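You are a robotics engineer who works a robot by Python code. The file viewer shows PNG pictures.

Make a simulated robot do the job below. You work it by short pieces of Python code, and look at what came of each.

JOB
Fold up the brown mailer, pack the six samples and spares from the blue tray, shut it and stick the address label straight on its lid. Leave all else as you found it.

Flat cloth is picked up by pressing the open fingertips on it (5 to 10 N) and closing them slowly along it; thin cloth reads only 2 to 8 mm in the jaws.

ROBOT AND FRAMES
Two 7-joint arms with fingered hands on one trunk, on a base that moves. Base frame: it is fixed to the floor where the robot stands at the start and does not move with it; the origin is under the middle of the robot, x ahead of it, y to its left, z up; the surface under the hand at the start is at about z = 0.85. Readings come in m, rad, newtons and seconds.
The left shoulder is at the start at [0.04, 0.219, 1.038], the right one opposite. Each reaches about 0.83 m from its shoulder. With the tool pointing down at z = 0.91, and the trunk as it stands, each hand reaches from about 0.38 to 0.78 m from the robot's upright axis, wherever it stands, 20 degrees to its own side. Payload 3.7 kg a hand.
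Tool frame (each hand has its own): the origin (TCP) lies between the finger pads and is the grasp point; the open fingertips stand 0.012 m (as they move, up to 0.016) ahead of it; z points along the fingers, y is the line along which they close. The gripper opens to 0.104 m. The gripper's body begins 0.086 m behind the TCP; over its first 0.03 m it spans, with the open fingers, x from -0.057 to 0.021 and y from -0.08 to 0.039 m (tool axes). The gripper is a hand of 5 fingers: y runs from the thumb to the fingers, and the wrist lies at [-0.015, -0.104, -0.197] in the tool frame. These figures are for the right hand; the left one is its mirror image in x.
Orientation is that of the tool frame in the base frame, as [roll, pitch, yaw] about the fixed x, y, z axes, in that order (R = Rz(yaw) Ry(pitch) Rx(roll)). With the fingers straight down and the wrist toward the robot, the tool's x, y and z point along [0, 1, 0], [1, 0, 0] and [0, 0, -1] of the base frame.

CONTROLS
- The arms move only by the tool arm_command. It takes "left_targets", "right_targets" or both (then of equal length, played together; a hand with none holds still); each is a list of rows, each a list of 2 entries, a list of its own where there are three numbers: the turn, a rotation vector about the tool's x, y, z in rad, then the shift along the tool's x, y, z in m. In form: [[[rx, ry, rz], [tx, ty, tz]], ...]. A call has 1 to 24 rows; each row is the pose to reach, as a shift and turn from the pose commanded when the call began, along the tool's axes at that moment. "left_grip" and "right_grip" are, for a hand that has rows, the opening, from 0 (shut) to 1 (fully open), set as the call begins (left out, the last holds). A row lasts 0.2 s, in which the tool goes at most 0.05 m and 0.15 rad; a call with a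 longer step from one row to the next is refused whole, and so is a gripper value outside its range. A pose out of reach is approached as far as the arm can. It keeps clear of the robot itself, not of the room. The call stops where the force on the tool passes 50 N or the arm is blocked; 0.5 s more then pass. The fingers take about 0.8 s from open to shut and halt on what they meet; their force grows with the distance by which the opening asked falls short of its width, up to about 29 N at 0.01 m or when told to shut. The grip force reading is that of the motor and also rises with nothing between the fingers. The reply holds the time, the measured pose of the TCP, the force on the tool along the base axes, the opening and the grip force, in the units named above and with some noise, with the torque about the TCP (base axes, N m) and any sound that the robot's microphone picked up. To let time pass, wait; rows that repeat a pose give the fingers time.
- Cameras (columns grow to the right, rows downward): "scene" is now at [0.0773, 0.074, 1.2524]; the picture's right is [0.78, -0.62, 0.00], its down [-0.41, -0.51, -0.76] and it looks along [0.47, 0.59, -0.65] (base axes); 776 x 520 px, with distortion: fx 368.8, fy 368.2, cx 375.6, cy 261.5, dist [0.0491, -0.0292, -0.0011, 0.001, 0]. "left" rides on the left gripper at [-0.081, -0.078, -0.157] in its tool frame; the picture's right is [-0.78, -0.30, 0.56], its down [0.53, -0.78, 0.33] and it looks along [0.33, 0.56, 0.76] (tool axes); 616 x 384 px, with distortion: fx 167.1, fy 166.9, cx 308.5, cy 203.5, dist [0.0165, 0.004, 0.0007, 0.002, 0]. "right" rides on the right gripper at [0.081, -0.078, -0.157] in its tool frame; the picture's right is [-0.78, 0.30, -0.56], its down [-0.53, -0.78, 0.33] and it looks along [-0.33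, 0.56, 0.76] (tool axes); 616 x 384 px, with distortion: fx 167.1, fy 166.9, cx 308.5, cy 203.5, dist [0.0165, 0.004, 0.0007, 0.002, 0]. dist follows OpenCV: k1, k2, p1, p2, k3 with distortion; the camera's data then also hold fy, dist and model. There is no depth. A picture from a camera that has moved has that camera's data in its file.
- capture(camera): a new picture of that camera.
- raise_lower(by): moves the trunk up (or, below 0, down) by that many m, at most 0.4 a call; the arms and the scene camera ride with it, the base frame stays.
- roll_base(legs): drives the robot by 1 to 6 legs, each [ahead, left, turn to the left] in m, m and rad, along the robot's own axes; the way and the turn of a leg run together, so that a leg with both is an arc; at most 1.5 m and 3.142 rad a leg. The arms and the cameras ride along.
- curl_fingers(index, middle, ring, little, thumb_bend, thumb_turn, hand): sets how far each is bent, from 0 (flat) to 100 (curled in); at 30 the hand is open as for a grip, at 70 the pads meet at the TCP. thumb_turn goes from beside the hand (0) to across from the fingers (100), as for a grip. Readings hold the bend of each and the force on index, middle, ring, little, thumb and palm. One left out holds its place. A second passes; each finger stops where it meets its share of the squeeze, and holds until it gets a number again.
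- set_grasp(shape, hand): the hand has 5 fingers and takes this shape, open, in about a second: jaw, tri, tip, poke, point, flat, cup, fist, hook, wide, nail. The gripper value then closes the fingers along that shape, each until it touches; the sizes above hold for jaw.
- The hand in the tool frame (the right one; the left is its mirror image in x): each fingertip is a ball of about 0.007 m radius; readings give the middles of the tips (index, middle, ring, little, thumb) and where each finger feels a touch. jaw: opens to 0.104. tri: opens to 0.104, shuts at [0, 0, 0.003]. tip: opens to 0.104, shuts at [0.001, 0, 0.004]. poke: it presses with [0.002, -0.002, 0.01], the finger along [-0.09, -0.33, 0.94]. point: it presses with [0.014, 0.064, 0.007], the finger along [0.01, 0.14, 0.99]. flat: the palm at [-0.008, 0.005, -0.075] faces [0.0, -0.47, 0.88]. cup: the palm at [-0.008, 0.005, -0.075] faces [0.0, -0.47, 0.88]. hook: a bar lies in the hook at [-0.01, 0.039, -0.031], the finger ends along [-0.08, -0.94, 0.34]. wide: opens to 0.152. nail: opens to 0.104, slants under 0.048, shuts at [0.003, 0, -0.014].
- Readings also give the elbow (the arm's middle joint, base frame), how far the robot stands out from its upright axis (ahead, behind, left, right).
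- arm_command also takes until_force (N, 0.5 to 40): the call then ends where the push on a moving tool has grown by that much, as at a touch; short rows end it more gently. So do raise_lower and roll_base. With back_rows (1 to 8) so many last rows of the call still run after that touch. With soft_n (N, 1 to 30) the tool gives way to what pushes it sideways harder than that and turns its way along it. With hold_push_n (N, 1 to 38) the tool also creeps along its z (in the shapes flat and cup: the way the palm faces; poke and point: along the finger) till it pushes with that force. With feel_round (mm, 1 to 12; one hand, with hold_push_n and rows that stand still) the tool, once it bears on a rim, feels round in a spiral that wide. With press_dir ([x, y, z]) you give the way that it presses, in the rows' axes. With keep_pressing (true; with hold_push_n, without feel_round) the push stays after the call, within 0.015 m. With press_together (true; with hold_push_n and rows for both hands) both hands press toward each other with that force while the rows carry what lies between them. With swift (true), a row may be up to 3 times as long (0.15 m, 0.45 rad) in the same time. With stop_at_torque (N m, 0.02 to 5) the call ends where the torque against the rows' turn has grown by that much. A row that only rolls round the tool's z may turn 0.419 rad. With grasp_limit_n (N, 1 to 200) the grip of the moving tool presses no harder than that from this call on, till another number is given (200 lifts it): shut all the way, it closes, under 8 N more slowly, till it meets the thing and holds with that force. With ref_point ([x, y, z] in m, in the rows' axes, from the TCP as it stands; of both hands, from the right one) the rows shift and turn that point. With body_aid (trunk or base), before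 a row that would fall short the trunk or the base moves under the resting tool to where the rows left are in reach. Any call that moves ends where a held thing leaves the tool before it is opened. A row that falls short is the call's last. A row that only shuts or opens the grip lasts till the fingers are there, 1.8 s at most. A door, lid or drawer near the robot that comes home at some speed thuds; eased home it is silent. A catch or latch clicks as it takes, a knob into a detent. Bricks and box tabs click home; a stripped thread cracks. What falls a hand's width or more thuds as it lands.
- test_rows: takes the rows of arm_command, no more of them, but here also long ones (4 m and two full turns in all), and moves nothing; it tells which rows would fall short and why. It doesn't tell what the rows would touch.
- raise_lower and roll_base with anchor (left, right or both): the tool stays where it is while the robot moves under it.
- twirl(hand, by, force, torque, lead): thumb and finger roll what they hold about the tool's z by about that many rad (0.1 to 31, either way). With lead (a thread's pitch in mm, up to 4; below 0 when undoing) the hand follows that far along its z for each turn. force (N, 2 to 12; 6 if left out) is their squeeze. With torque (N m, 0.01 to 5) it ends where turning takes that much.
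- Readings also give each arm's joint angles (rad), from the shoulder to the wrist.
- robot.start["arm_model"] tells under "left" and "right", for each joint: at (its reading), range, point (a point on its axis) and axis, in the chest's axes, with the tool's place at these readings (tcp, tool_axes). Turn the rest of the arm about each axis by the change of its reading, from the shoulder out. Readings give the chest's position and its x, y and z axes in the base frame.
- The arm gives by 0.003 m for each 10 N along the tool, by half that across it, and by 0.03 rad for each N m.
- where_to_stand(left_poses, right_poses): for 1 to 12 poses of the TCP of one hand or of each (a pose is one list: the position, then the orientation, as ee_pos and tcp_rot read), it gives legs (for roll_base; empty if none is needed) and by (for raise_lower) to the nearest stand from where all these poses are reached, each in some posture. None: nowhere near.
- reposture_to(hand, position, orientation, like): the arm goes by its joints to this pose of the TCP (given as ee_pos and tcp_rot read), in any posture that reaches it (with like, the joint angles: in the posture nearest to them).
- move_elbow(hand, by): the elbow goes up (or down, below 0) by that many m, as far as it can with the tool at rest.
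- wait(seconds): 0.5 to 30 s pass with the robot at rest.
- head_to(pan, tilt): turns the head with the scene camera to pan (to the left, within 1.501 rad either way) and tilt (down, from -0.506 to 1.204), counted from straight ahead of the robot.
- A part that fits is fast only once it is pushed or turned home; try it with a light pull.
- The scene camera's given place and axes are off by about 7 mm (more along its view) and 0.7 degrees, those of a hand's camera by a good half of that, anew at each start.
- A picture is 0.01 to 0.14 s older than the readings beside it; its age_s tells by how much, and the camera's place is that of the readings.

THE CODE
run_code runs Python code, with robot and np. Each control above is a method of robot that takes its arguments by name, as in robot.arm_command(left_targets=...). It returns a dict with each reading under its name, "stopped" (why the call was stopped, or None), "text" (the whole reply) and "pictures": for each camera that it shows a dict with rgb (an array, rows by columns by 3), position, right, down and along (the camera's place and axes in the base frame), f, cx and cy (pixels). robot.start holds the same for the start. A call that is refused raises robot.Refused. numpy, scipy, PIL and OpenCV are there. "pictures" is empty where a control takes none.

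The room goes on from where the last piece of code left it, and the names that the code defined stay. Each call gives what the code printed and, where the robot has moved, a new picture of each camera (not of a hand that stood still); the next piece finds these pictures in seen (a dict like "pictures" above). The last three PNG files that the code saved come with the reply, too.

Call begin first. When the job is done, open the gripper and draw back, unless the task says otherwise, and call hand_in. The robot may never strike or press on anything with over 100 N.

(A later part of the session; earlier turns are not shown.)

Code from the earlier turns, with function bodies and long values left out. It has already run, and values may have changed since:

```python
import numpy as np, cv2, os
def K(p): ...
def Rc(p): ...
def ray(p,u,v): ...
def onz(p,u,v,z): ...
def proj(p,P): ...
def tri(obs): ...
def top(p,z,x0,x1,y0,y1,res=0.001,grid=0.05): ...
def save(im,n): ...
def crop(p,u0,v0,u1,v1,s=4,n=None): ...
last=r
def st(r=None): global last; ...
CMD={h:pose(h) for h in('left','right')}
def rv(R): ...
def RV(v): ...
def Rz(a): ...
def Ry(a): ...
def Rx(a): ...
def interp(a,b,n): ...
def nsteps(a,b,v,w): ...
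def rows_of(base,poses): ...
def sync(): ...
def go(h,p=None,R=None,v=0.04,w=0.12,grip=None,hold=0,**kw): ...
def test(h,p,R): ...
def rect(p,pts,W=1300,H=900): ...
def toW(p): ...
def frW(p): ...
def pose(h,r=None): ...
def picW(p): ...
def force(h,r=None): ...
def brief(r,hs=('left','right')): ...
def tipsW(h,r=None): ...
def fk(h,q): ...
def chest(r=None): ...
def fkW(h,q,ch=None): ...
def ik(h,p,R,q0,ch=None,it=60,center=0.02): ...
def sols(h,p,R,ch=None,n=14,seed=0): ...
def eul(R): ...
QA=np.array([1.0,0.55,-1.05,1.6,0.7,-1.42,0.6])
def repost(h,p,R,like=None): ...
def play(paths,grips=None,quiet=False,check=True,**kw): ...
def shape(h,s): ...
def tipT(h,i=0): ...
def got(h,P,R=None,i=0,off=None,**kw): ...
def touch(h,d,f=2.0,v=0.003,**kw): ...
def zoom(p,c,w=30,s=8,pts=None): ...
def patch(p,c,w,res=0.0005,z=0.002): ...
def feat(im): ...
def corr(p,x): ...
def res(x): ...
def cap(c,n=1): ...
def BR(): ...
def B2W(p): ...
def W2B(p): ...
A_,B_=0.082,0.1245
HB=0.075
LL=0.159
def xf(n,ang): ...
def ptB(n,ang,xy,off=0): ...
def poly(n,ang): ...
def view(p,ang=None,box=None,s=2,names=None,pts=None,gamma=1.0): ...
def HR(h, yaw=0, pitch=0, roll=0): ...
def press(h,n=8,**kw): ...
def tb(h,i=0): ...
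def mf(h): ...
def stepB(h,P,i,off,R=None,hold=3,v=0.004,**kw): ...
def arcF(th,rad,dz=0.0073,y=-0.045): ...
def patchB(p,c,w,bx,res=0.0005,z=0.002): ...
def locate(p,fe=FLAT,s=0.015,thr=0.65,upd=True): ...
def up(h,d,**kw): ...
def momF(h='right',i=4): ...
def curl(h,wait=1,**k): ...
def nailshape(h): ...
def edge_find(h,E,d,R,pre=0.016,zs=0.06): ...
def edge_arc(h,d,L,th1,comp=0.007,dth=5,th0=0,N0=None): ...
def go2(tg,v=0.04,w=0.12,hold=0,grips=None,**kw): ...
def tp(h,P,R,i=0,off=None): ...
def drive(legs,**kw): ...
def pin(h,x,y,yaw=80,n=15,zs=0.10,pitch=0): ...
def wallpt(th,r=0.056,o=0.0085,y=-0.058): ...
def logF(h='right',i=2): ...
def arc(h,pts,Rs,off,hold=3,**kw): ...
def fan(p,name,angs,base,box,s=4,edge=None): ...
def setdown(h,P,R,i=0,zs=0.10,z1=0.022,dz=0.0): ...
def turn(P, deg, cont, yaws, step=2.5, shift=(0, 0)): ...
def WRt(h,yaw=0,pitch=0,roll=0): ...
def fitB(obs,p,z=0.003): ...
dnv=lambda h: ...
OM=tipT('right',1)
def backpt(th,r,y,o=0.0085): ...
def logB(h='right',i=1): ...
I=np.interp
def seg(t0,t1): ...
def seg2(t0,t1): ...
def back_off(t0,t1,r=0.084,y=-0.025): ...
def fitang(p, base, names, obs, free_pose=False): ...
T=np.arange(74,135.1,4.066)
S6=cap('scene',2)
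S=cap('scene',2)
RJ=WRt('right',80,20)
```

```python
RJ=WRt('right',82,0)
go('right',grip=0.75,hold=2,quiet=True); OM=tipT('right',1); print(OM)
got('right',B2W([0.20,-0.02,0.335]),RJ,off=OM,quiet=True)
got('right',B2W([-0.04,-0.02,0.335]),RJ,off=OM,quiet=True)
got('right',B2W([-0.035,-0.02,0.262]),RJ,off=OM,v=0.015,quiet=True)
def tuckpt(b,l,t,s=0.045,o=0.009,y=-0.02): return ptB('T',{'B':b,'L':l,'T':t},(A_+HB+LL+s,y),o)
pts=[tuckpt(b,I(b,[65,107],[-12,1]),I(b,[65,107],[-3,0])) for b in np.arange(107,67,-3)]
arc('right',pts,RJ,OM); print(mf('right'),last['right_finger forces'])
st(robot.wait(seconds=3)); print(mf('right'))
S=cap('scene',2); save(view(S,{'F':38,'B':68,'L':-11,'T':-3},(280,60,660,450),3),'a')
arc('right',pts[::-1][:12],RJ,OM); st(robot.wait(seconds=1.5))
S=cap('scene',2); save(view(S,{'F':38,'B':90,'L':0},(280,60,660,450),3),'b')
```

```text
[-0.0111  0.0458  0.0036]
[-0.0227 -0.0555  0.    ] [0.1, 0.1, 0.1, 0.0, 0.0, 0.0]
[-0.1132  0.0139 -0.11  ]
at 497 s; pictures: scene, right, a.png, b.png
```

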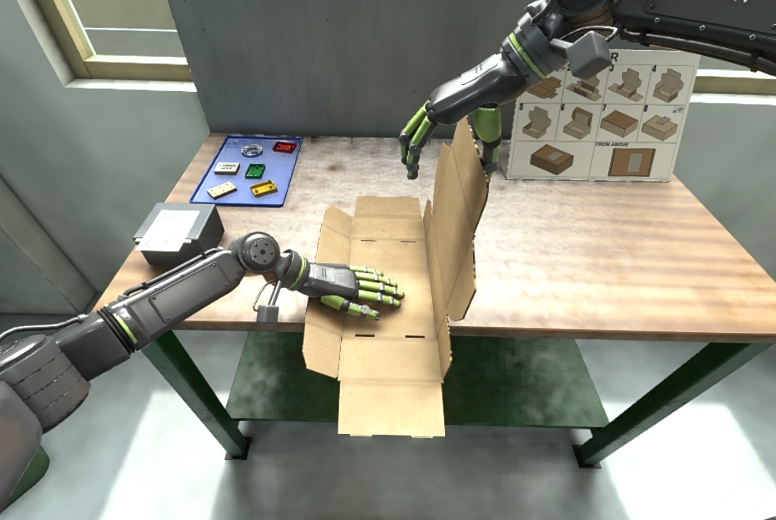

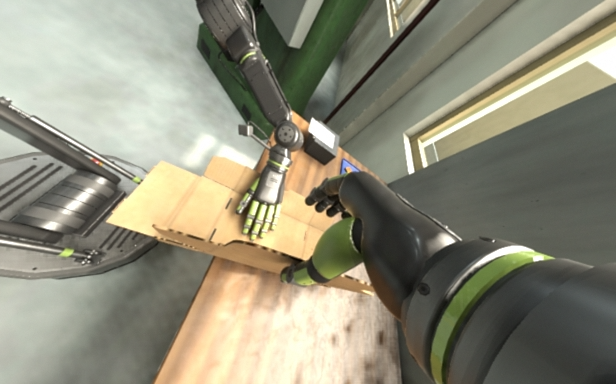

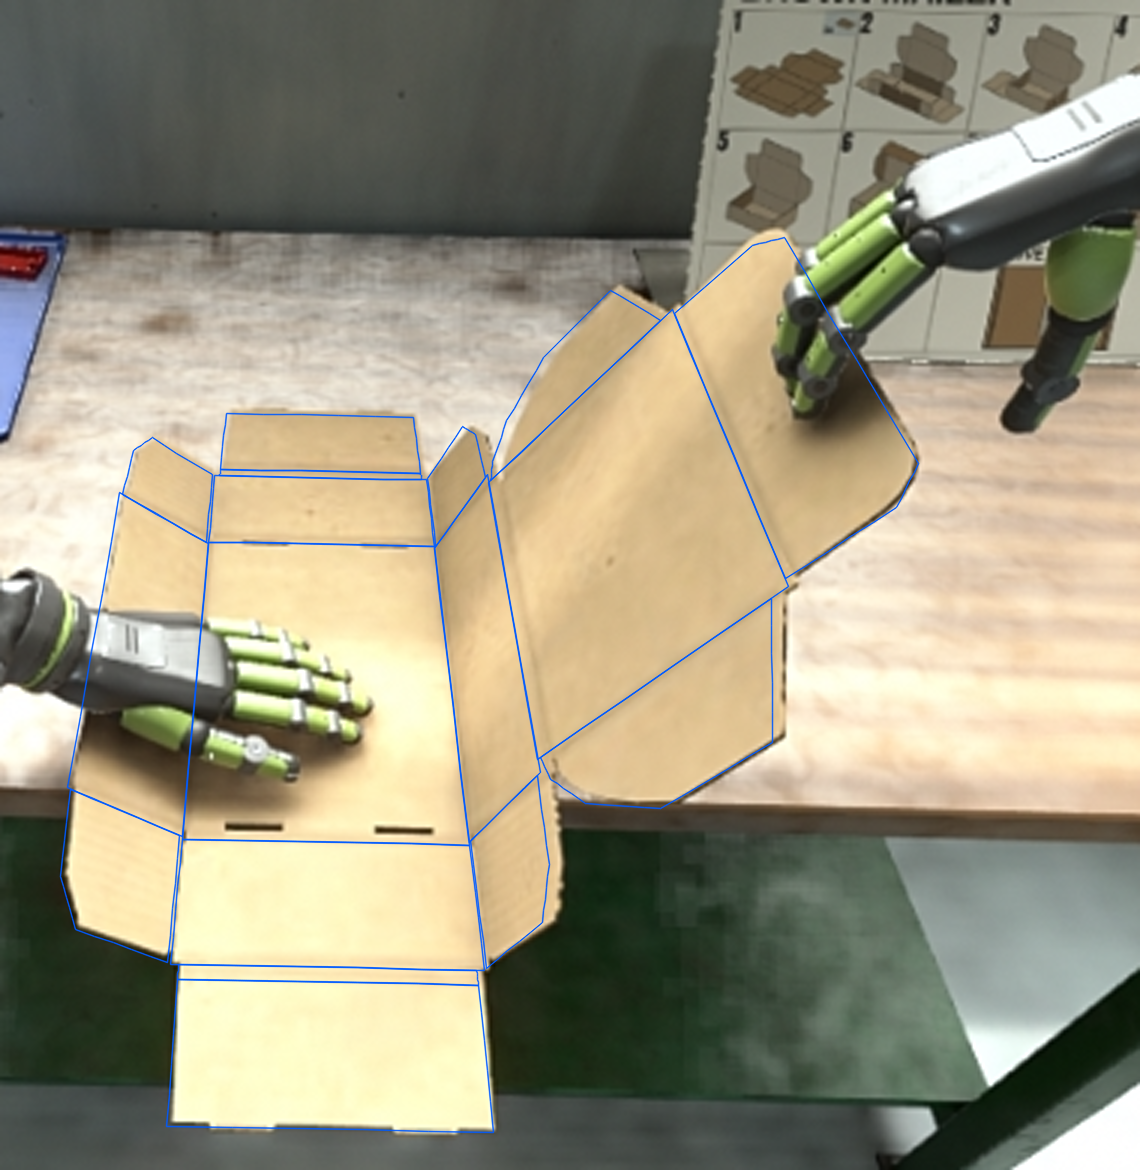

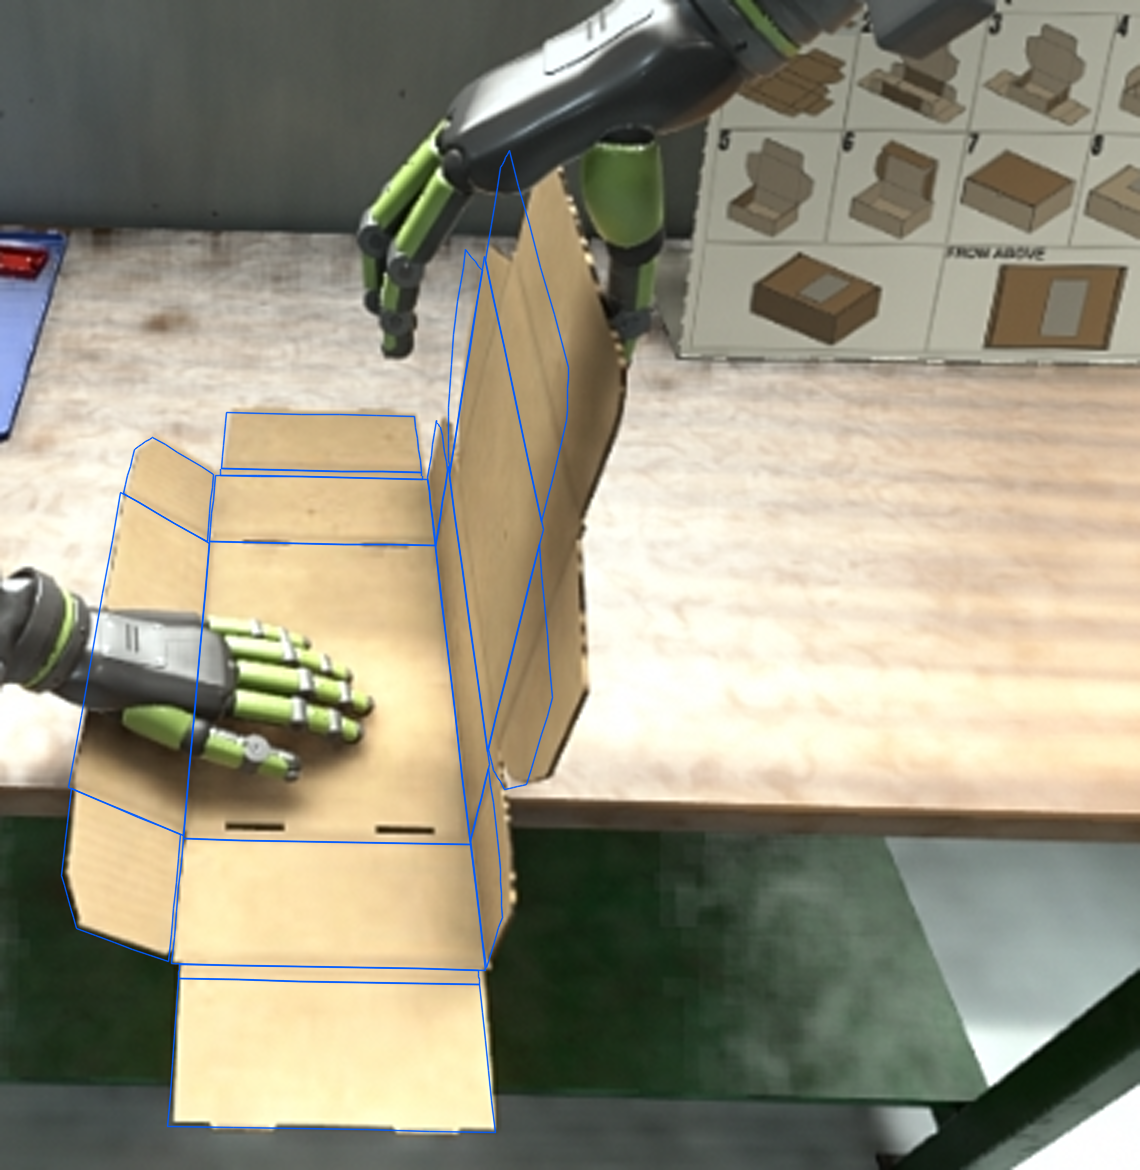

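```python
print(tb('right',4),tb('right',1))
got('right',B2W([0.062,-0.02,0.275]),RJ,off=OM,v=0.006,quiet=True); st(robot.wait(seconds=2))
print(tb('right',4),tb('right',1))
S=cap('scene',2); save(view(S,{'F':38,'B':84,'L':0},(280,60,660,450),3),'b')
```

```text
[ 0.1141 -0.0425  0.2748] [ 0.0229 -0.0194  0.2756]
[ 0.152  -0.0433  0.2745] [ 0.0608 -0.0202  0.2753]
at 501 s; pictures: scene, right, b.png
```

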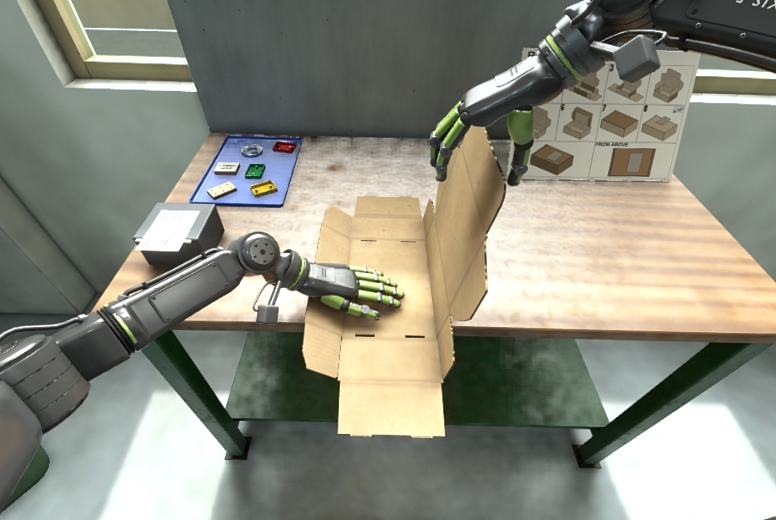

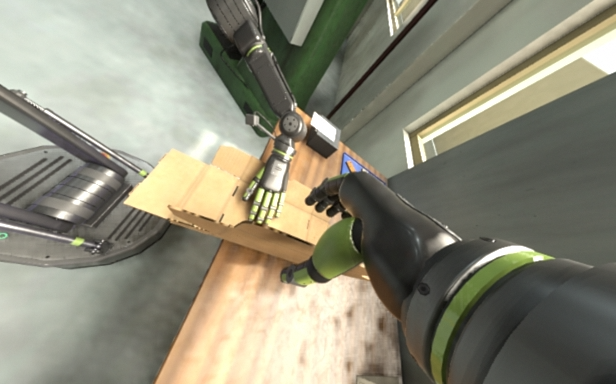

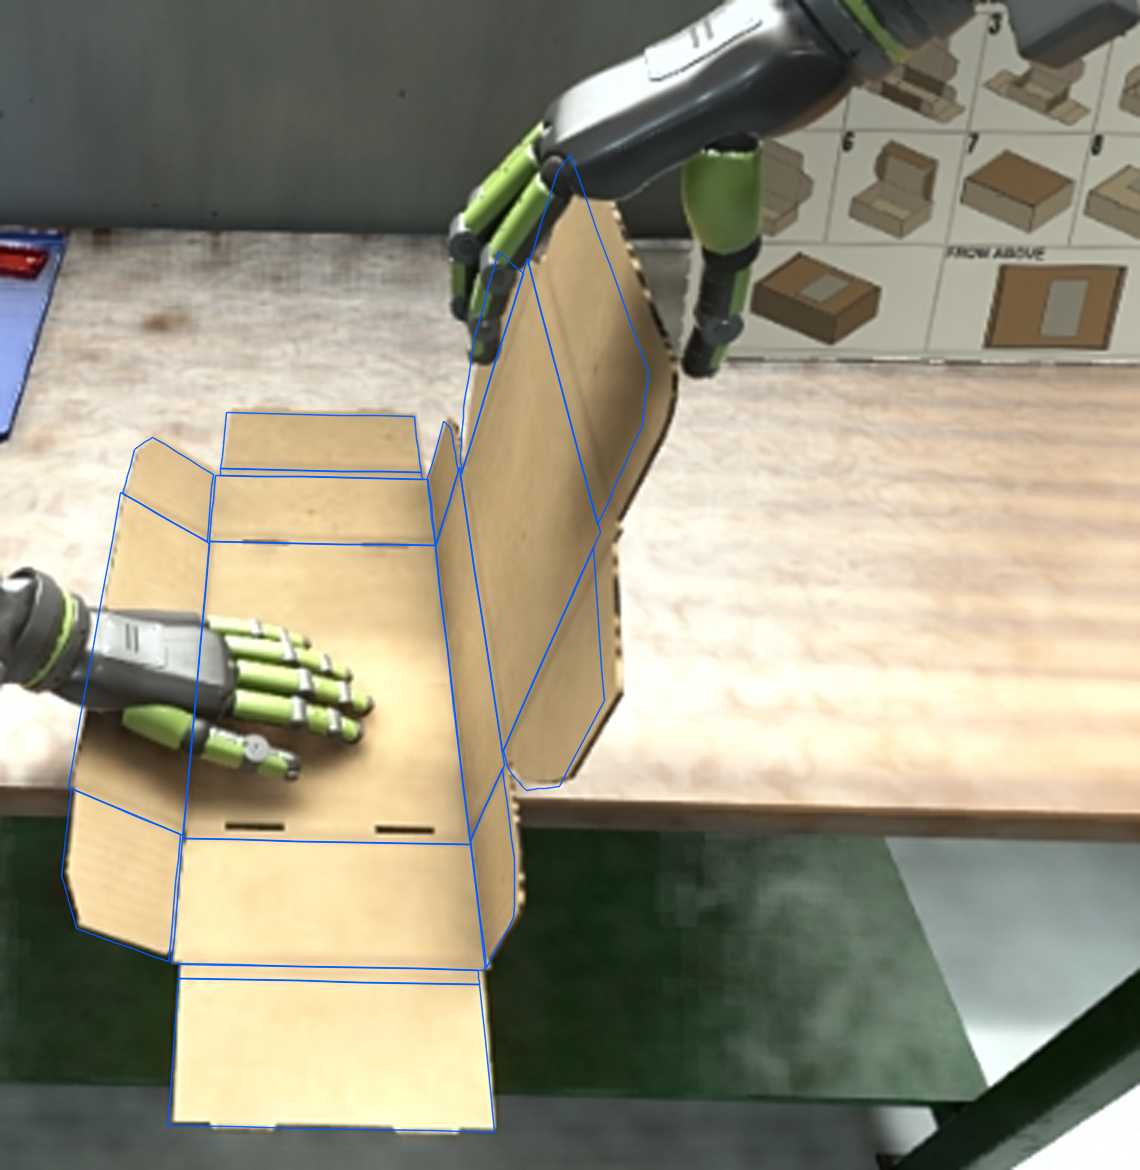

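```python
ANG={'F':38,'B':82,'L':0}
up('right',0.07)
go('right',[-0.36,-0.36,0.33],quiet=True)
up('left',0.07,v=0.02)
OL=tipT('left',1)
got('left',B2W([-0.19,-0.01,0.09]),WRt('left',72,15),off=OL,quiet=True)
shape('right','flat'); st(robot.wait(seconds=0.5)); OM=tipT('right',1)
RP=WRt('right',4,8)
print(ik('right',*tp('right',[0.005,-0.02,0.01],RP,off=OM),last['right_joint angles']),ik('right',*tp('right',[0.005,-0.02,0.01],RP,off=OM),QA))
got('right',B2W([0.20,-0.26,0.16]),WRt('right',20,8),off=OM,quiet=True)
got('right',B2W([0.005,-0.24,0.10]),RP,off=OM,quiet=True)
print(last['right_joint angles'],toW(last['right_elbow']))
```

```text
(array([-0.0956, -0.3533, -0.2929,  2.1474, -2.8623,  1.2866,  3.002 ]), np.float64(0.2509755983431018), np.float64(0.0)) (array([ 0.615 ,  0.4127, -1.1705,  1.9553,  0.0155, -1.4648,  1.1514]), np.float64(1.475280798210875e-16), np.float64(0.542300308569071))
Traceback (most recent call last):
  File "code58", line 11, in <module>
    got('right',B2W([0.20,-0.26,0.16]),WRt('right',20,8),off=OM,quiet=True)
    ~~~^^^^^^^^^^^^^^^^^^^^^^^^^^^^^^^^^^^^^^^^^^^^^^^^^^^^^^^^^^^^^^^^^^^^
  File "code13", line 7, in got
    return go(h,np.array(P,float)-R@off,R,**kw)
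  File "code4", line 42, in go
    return play({h:ps},{h:grip} if grip is not None else None,**kw)
  File "code12", line 14, in play
    if 'fall short' in t: raise RuntimeError(t)
                          ^^^^^^^^^^^^^^^^^^^^^
RuntimeError: right hand would fall short: row 7, 8, 9, 10 (row 7: joint 4 at its end (1 is at the shoulder); short by 0.024 m and 0.105 rad; the last pose is in reach with the trunk moved by -0.25 m; with body_aid the robot looks for a place from which the rows are in reach)
right fingertips at the last pose, as now bent (base frame): [[0.186, -0.007, 1.013], [0.209, -0.016, 1.01], [0.217, -0.039, 1.012], [0.213, -0.072, 1.017], [0.136, -0.014, 1.03]]
at 508 s; pictures: scene, right, left
```

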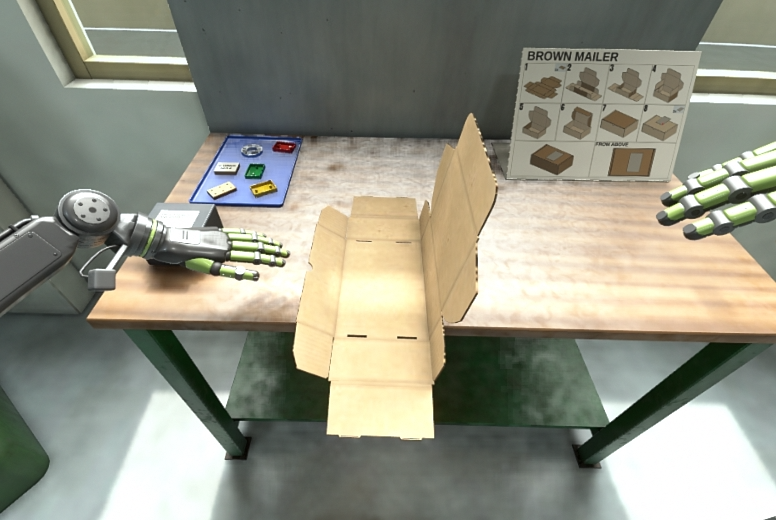

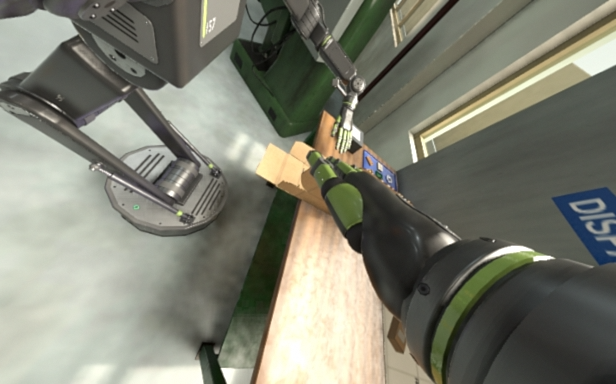

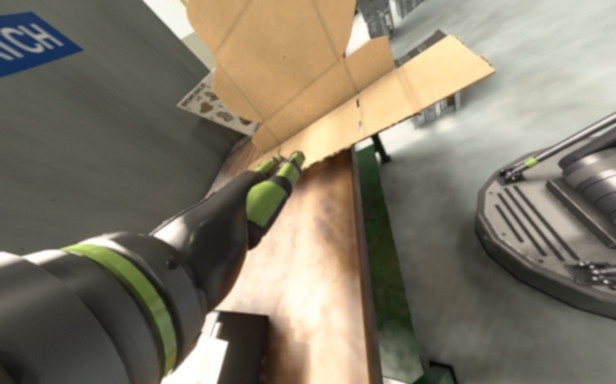

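```python
S=cap('scene',3)
def slots_fit(p,z=0.003):
    pass
save(view(S,ANG,(280,170,480,450),4),'a')
go('right',[-0.30,-0.45,0.24],WRt('right',60,8),quiet=True)
repost('right',[-0.33,-0.42,0.18],WRt('right',60,8))
```

```text
like [ 1.13  1.71 -1.14  1.76  2.33 -1.16 -1.15] 2.1402059001524848e-16 0.5327199154323745
  R p [-0.3284 -0.4201  0.1803] F [-0.1 -0.4  0.4] gap 0.0002 ff [0.0, 0.0, 0.0, 0.0, 0.0, 0.0]
[1.283, 1.703, -1.292, 1.747, 2.313, -1.168, -1.152]
at 515 s; pictures: scene, right, a.png
```

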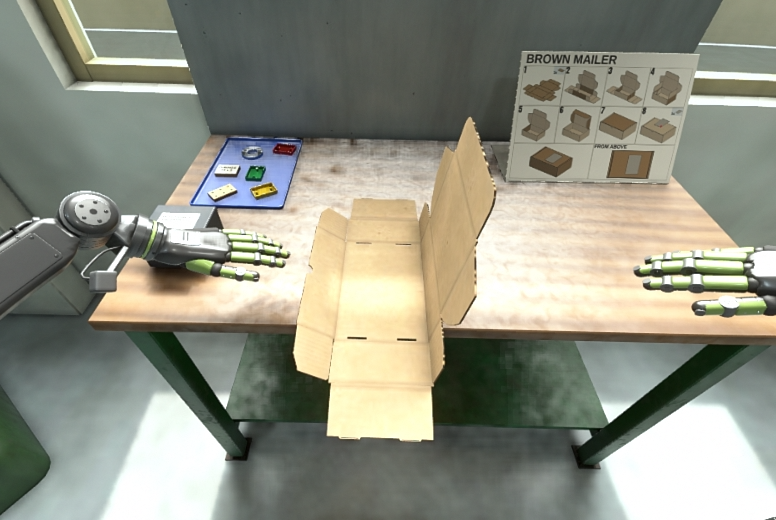

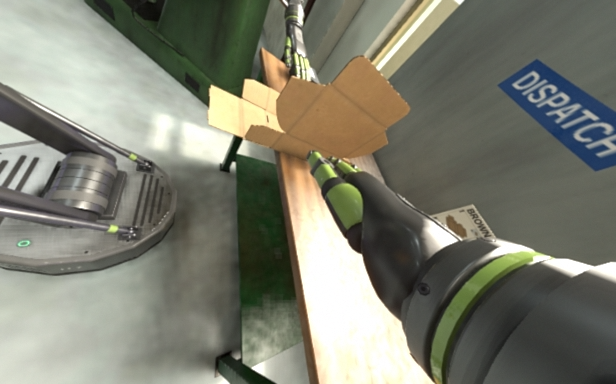

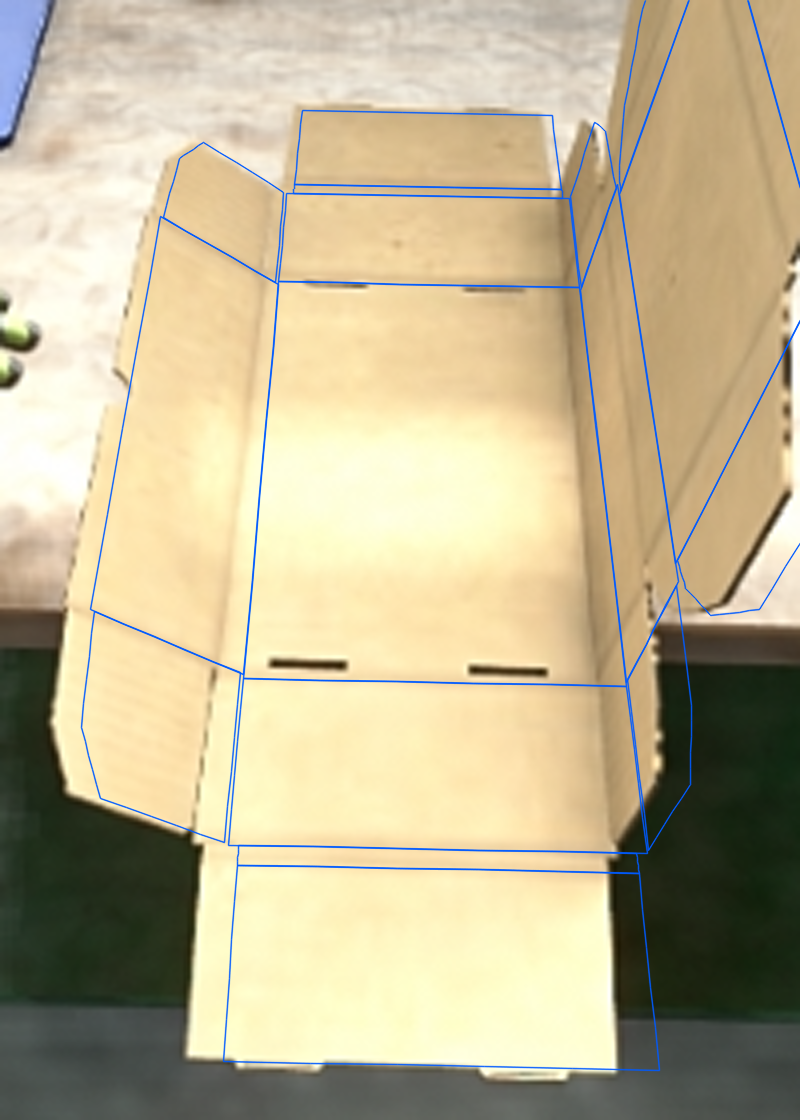

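```python
def px(a,b,box,s): return np.array([box[0]+a/s-.5,box[1]+b/s-.5])
bx=(280,170)
fitB([((-.044,-.119),px(308,663,bx,4)),((.044,-.119),px(508,671,bx,4)),((-.044,.119),px(337,286,bx,4)),((.044,.119),px(494,291,bx,4))],S,z=0.0015)
way=[([0.2,-0.25,0.11],WRt('right',70,8)),([0.02,-0.23,0.08],WRt('right',62,8)),([0.005,-0.12,0.06],WRt('right',22,8)),([0.005,-0.02,0.04],RP),([0.005,-0.02,0.02],RP)]
arc('right',[w[0] for w in way],[w[1] for w in way],OM,hold=0)
touch('right',[0,0,-0.02],2,v=0.002,quiet=True)
press('right',19,press_dir=dnv('right')); r=press('right',19,press_dir=dnv('right')); print([tb('right',i) for i in range(5)],last['right_joint angles'])
RL=WRt('left',76,15); OL=tipT('left',1)
got('left',B2W([-0.17,-0.01,0.022]),RL,off=OL,quiet=True,v=0.02)
print([tb('left',i) for i in range(5)],mf('left'))
S=cap('scene',2); save(view(S,ANG,(150,100,600,500),3),'a')
```

```text
[-0.1214 -0.023 ] -91.2255777844371 [ 0.   0.9  0.5 -0.8 -0.2  1.3 -0.3 -1.4]
  R p [-0.2412 -0.0227 -0.0375] F [-2.7 -0.5 16.6] gap 0.0961 ff [1.8, 10.2, 4.9, 0.1, 0.0, 0.1]
  R p [-0.2404 -0.0234 -0.0371] F [-0.6 -0.9 20.2] gap 0.0961 ff [2.7, 13.8, 2.8, 0.1, 0.1, 0.1]
[array([-0.0166, -0.0318,  0.0069]), array([ 0.0059, -0.0181,  0.0067]), array([ 0.0281, -0.027 ,  0.0076]), array([ 0.0514, -0.0505,  0.0109]), array([-0.0417, -0.0759,  0.0211])] [0.702, 0.424, -1.34, 1.904, -0.051, -1.405, 1.325]
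[array([-0.1754, -0.0373,  0.0218]), array([-0.1704, -0.0122,  0.017 ]), array([-0.1861,  0.0056,  0.02  ]), array([-0.2138,  0.0222,  0.0273]), array([-0.2095, -0.0744,  0.0351])] [-0.3472 -0.616  -0.1   ]
at 528 s; pictures: scene, right, left, a.png
```

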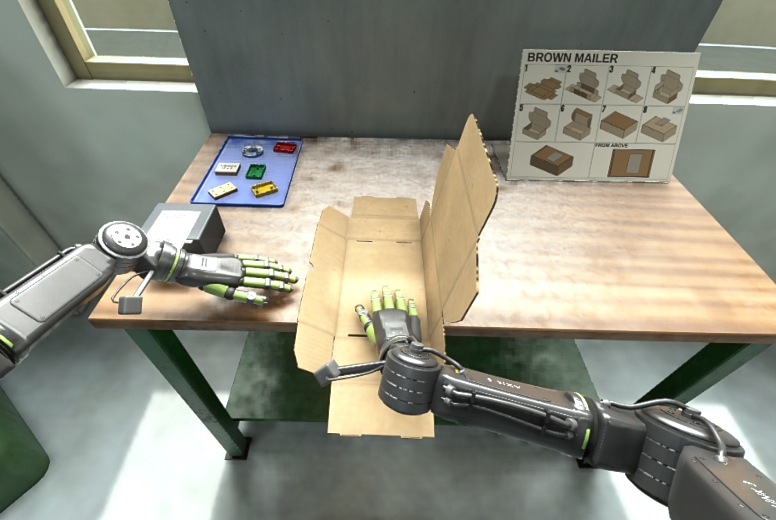

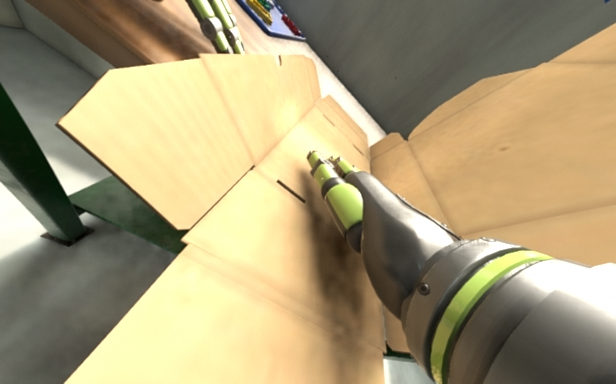

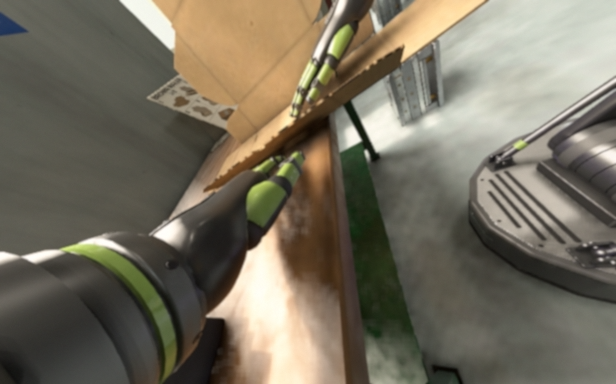

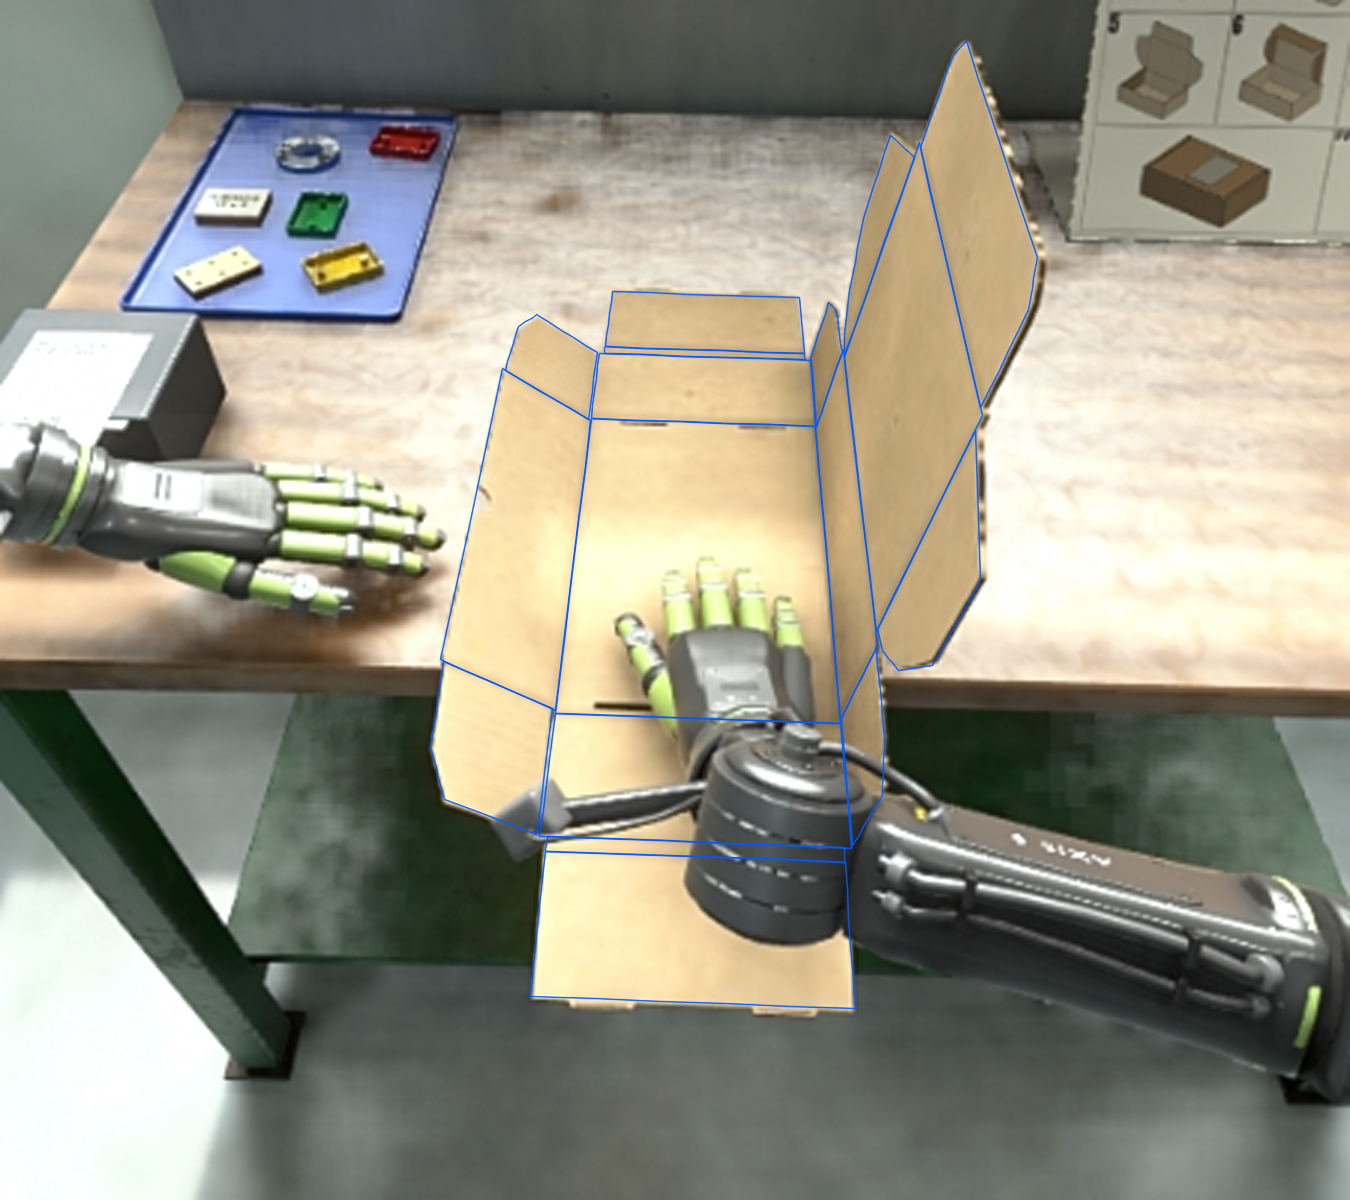

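```python
OL=tipT('left',1); y=-0.022
arc('left',[wallpt(30,0.057,y=y)],RL,OL,hold=0)
prev=30
for th in (70,95,120):
    arc('left',[wallpt(t,0.058,y=y) for t in np.arange(prev+5,th+1,5)],RL,OL); logF('left',1); prev=th
st(robot.wait(seconds=3)); logF('left',1)
S=cap('scene',2); save(view(S,{'F':118,'B':82},(250,150,500,450),4),'a')
arc('left',[wallpt(t,0.058,y=y) for t in np.arange(115,55,-5)],RL,OL); st(robot.wait(seconds=1))
S=cap('scene',2); save(view(S,{'F':90,'B':82},(250,150,500,450),4),'b')
```

```text
ang 64 rad 0.0535 M 0.244 [-4.2 -0.5 -2. ] [0.1, 5.0, 0.0, 0.0, 0.0, 0.0]
    ang 95 rad 0.0525 M 0.233 [-4.4 -0.4 -1.2] [0.0, 4.2, 0.1, 0.0, 0.1, 0.0]
    ang 122 rad 0.0532 M 0.255 [-4.8  0.1  1. ] [0.0, 4.3, 0.0, 0.0, 0.1, 0.1]
    ang 122 rad 0.0535 M 0.191 [-3.3  0.7  1.3] [0.0, 3.5, 0.0, 0.0, 0.0, 0.0]
at 543 s; pictures: scene, right, left, a.png, b.png
```

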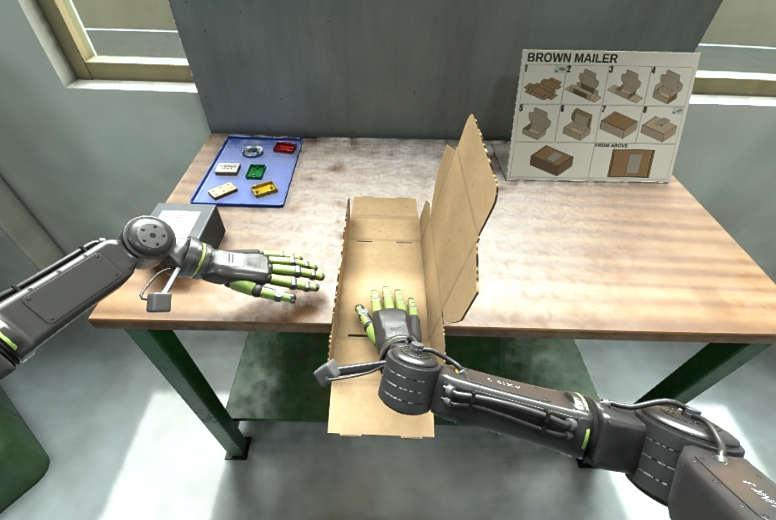

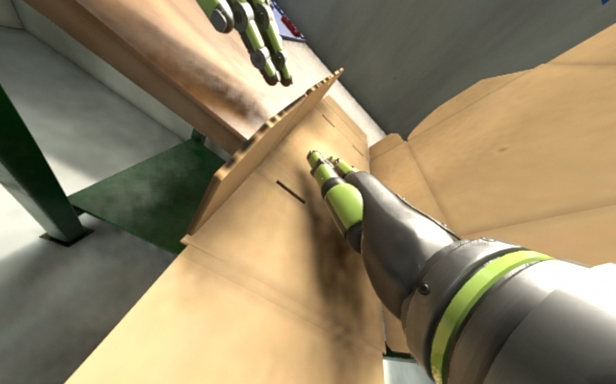

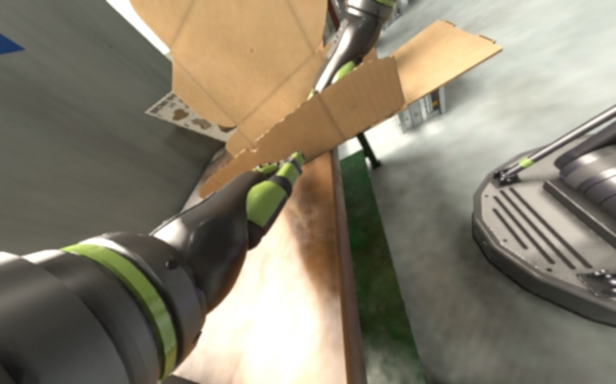

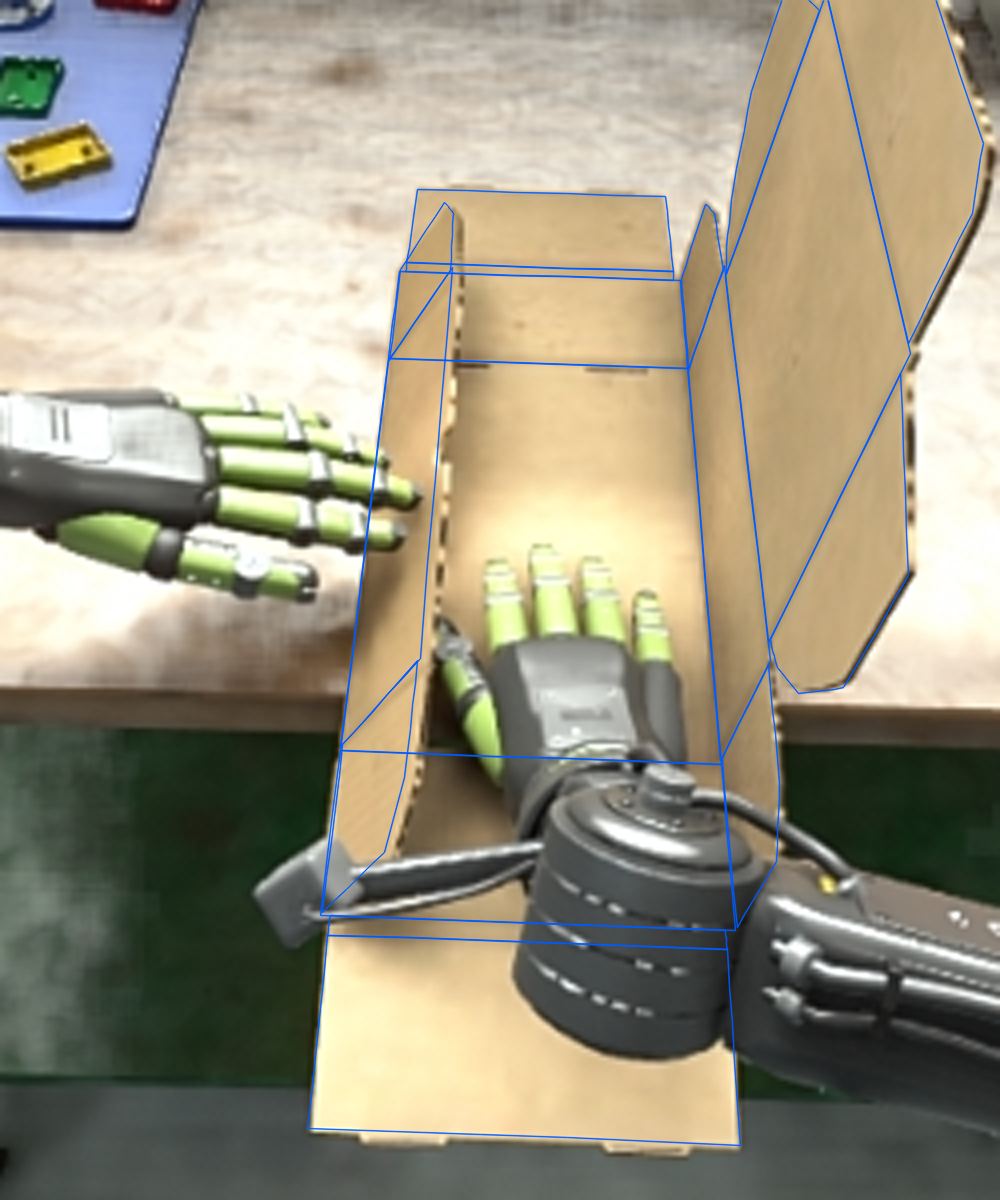

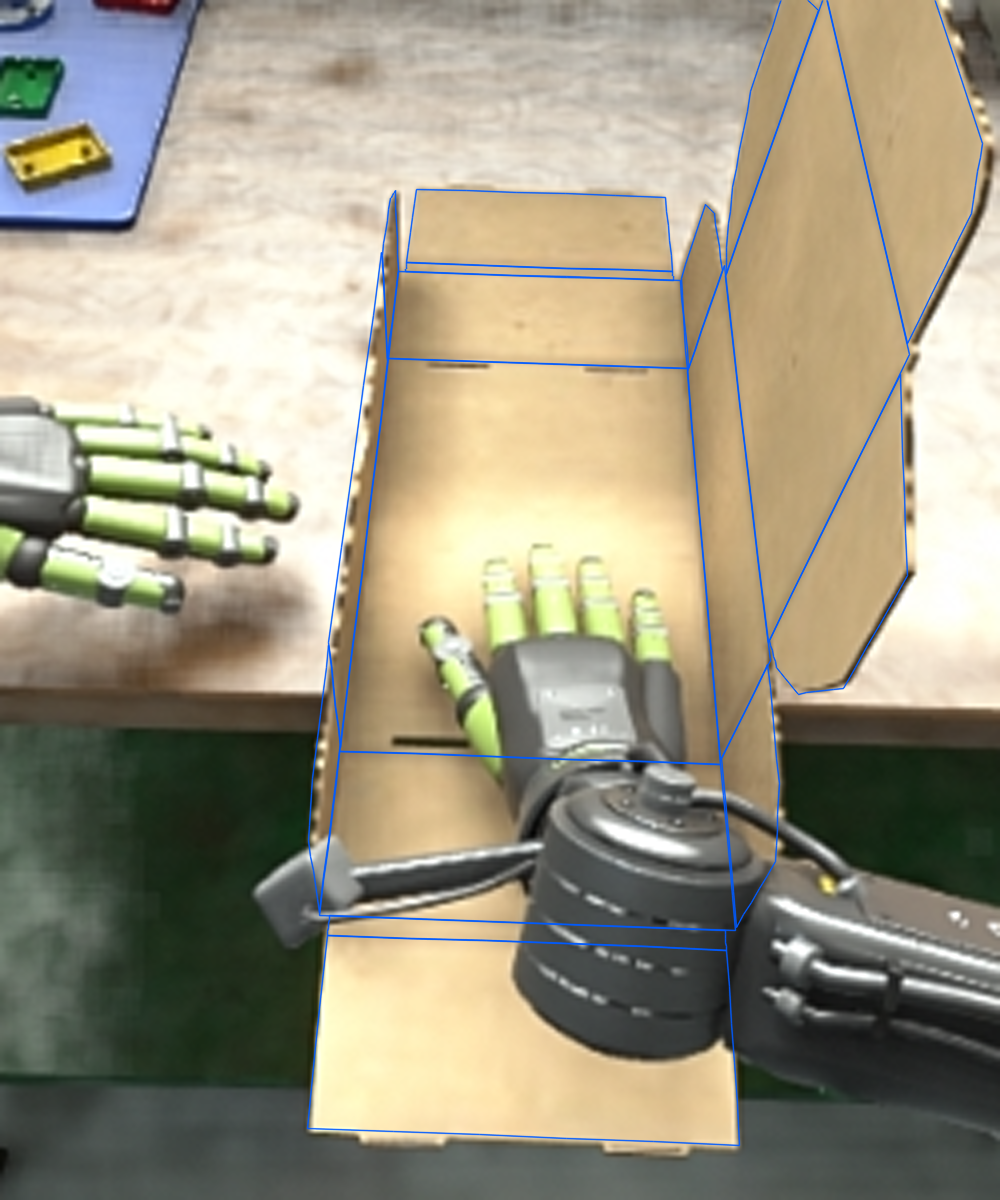

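```python
ANG={'F':91,'B':82,'L':0}
# unload the fingers while moving forward a little so that they do not drag
go('right',CMD['right'][0]+[0.004,0,0.02],v=0.004,quiet=True)
way=[([0.005,-0.03,0.045],RP),([0.005,-0.12,0.065],WRt('right',22,8)),([0.02,-0.24,0.085],WRt('right',62,8)),([0.2,-0.27,0.11],WRt('right',70,8))]
arc('right',[w[0] for w in way],[w[1] for w in way],OM,hold=0)
go('left',CMD['left'][0]+[0,0.02,0.12],quiet=True)
shape('left','jaw'); go('left',grip=0.45,hold=2,quiet=True)
S=cap('scene',3)
save(view(S,ANG,(280,170,480,450),4),'a')
for P,R in ((B2W([-0.081,0,0.055]),HR('left',0,0)),([-0.234,-0.04,0.055],WRt('left',0,0))):
    print(ik('left',np.array(P),R,last['left_joint angles']))
print(last['left_joint angles'])
```

```text
(array([ 1.2028,  0.3055, -1.0923,  0.9357,  1.6502, -1.3256, -1.1157]), np.float64(4.732821121287437e-16), np.float64(0.6814905727119134))
(array([ 1.2798,  0.2261, -1.563 ,  1.8095,  0.6351, -1.5843,  1.5757]), np.float64(3.0681768592412027e-16), np.float64(0.42279254008445966))
[1.061, 0.895, -0.955, 1.477, 1.908, -1.19, -0.939]
at 554 s; pictures: scene, right, left, a.png
```

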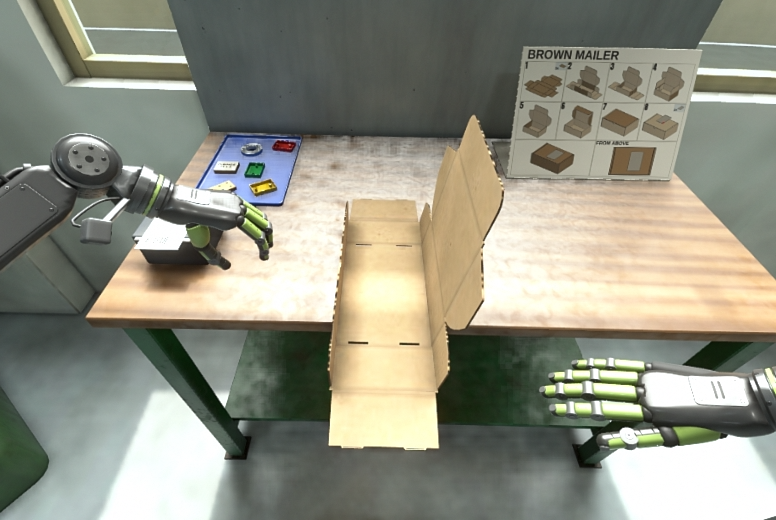

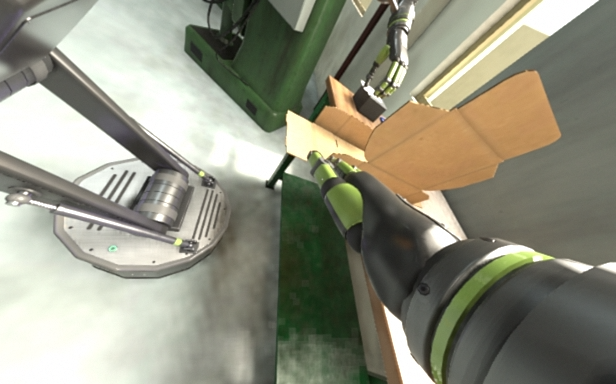

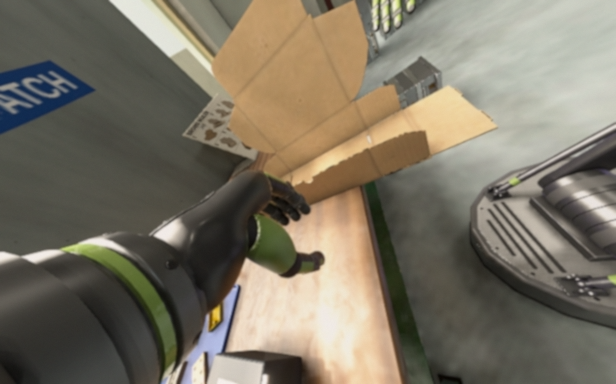

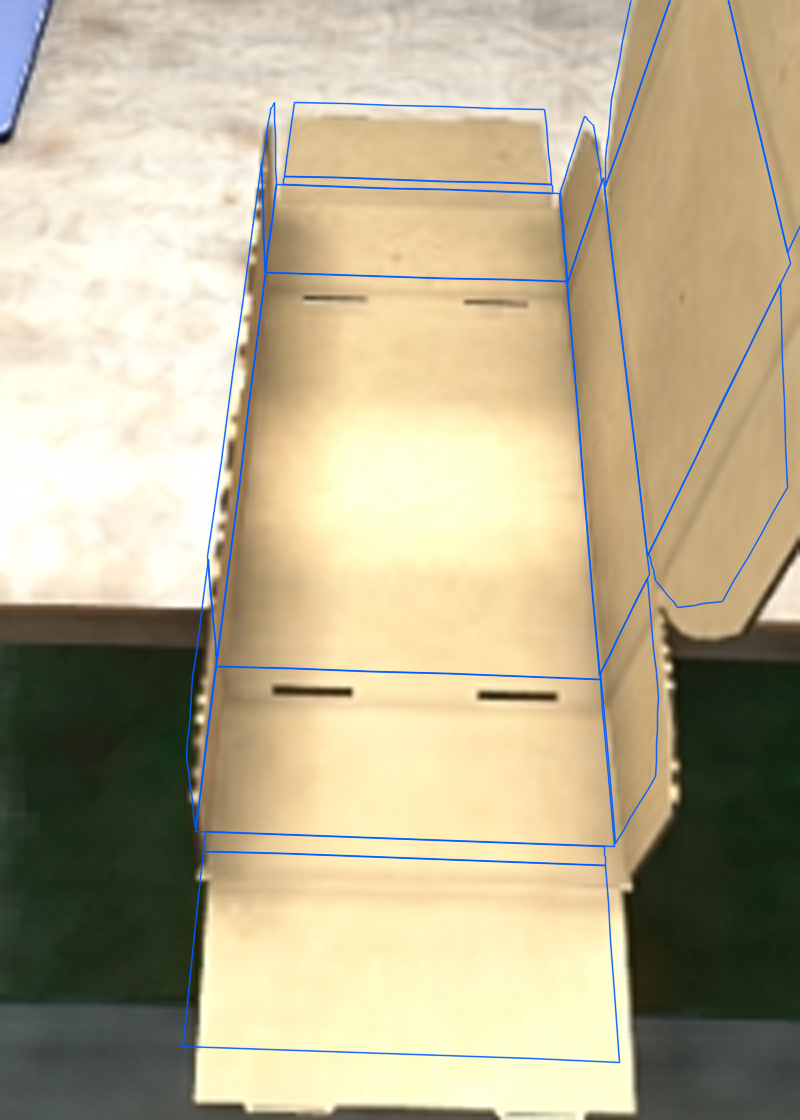

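```python
fitB([((-.044,-.119),px(313,691,bx,4)),((.044,-.119),px(517,696,bx,4)),((-.044,.119),px(335,298,bx,4)),((.044,.119),px(496,303,bx,4))],S,z=0.0015)
go('right',[-0.33,-0.48,0.16],quiet=True)
RL=HR('left',0,0)
go('left',B2W([-0.081,-0.005,0.13]),RL,quiet=True)
go('left',B2W([-0.081,-0.005,0.052]),RL,v=0.02,quiet=True)
r=go('left',grip=0,hold=5,grasp_limit_n=14)
print(r['left_fingertips'],r.get('left_touch'),r['left_gripper_force'])
```

```text
[-0.1357 -0.0243] -90.51413970236156 [ 1.3  1.   1.3 -0.8 -1.8  0.8 -0.8 -0.9]
  !! off right [ 0.0151 -0.0011 -0.0043] [ 0.0029 -0.0776 -0.007 ]
head pan, tilt: [0.0, 0.798]
  L p [-0.1404  0.0559  0.0433] F [0.4 0.7 0.4] gap 0.0 ff [8.1, 1.9, 2.9, 0.1, 13.4, 0.0]
[[-0.0059, 0.0034, 0.004], [0.0115, 0.0028, 0.0023], [0.0277, 0.0017, 0.0007], [0.0415, 0.0022, -0.0125], [-0.0004, -0.0105, 0.0028]] [[-0.0061, -0.0024, 0.004], [0.0108, -0.0023, 0.003], [0.0264, -0.0027, 0.0009], None, [-0.0004, -0.0053, 0.0034]] 14.0
at 562 s; pictures: scene, right, left
```

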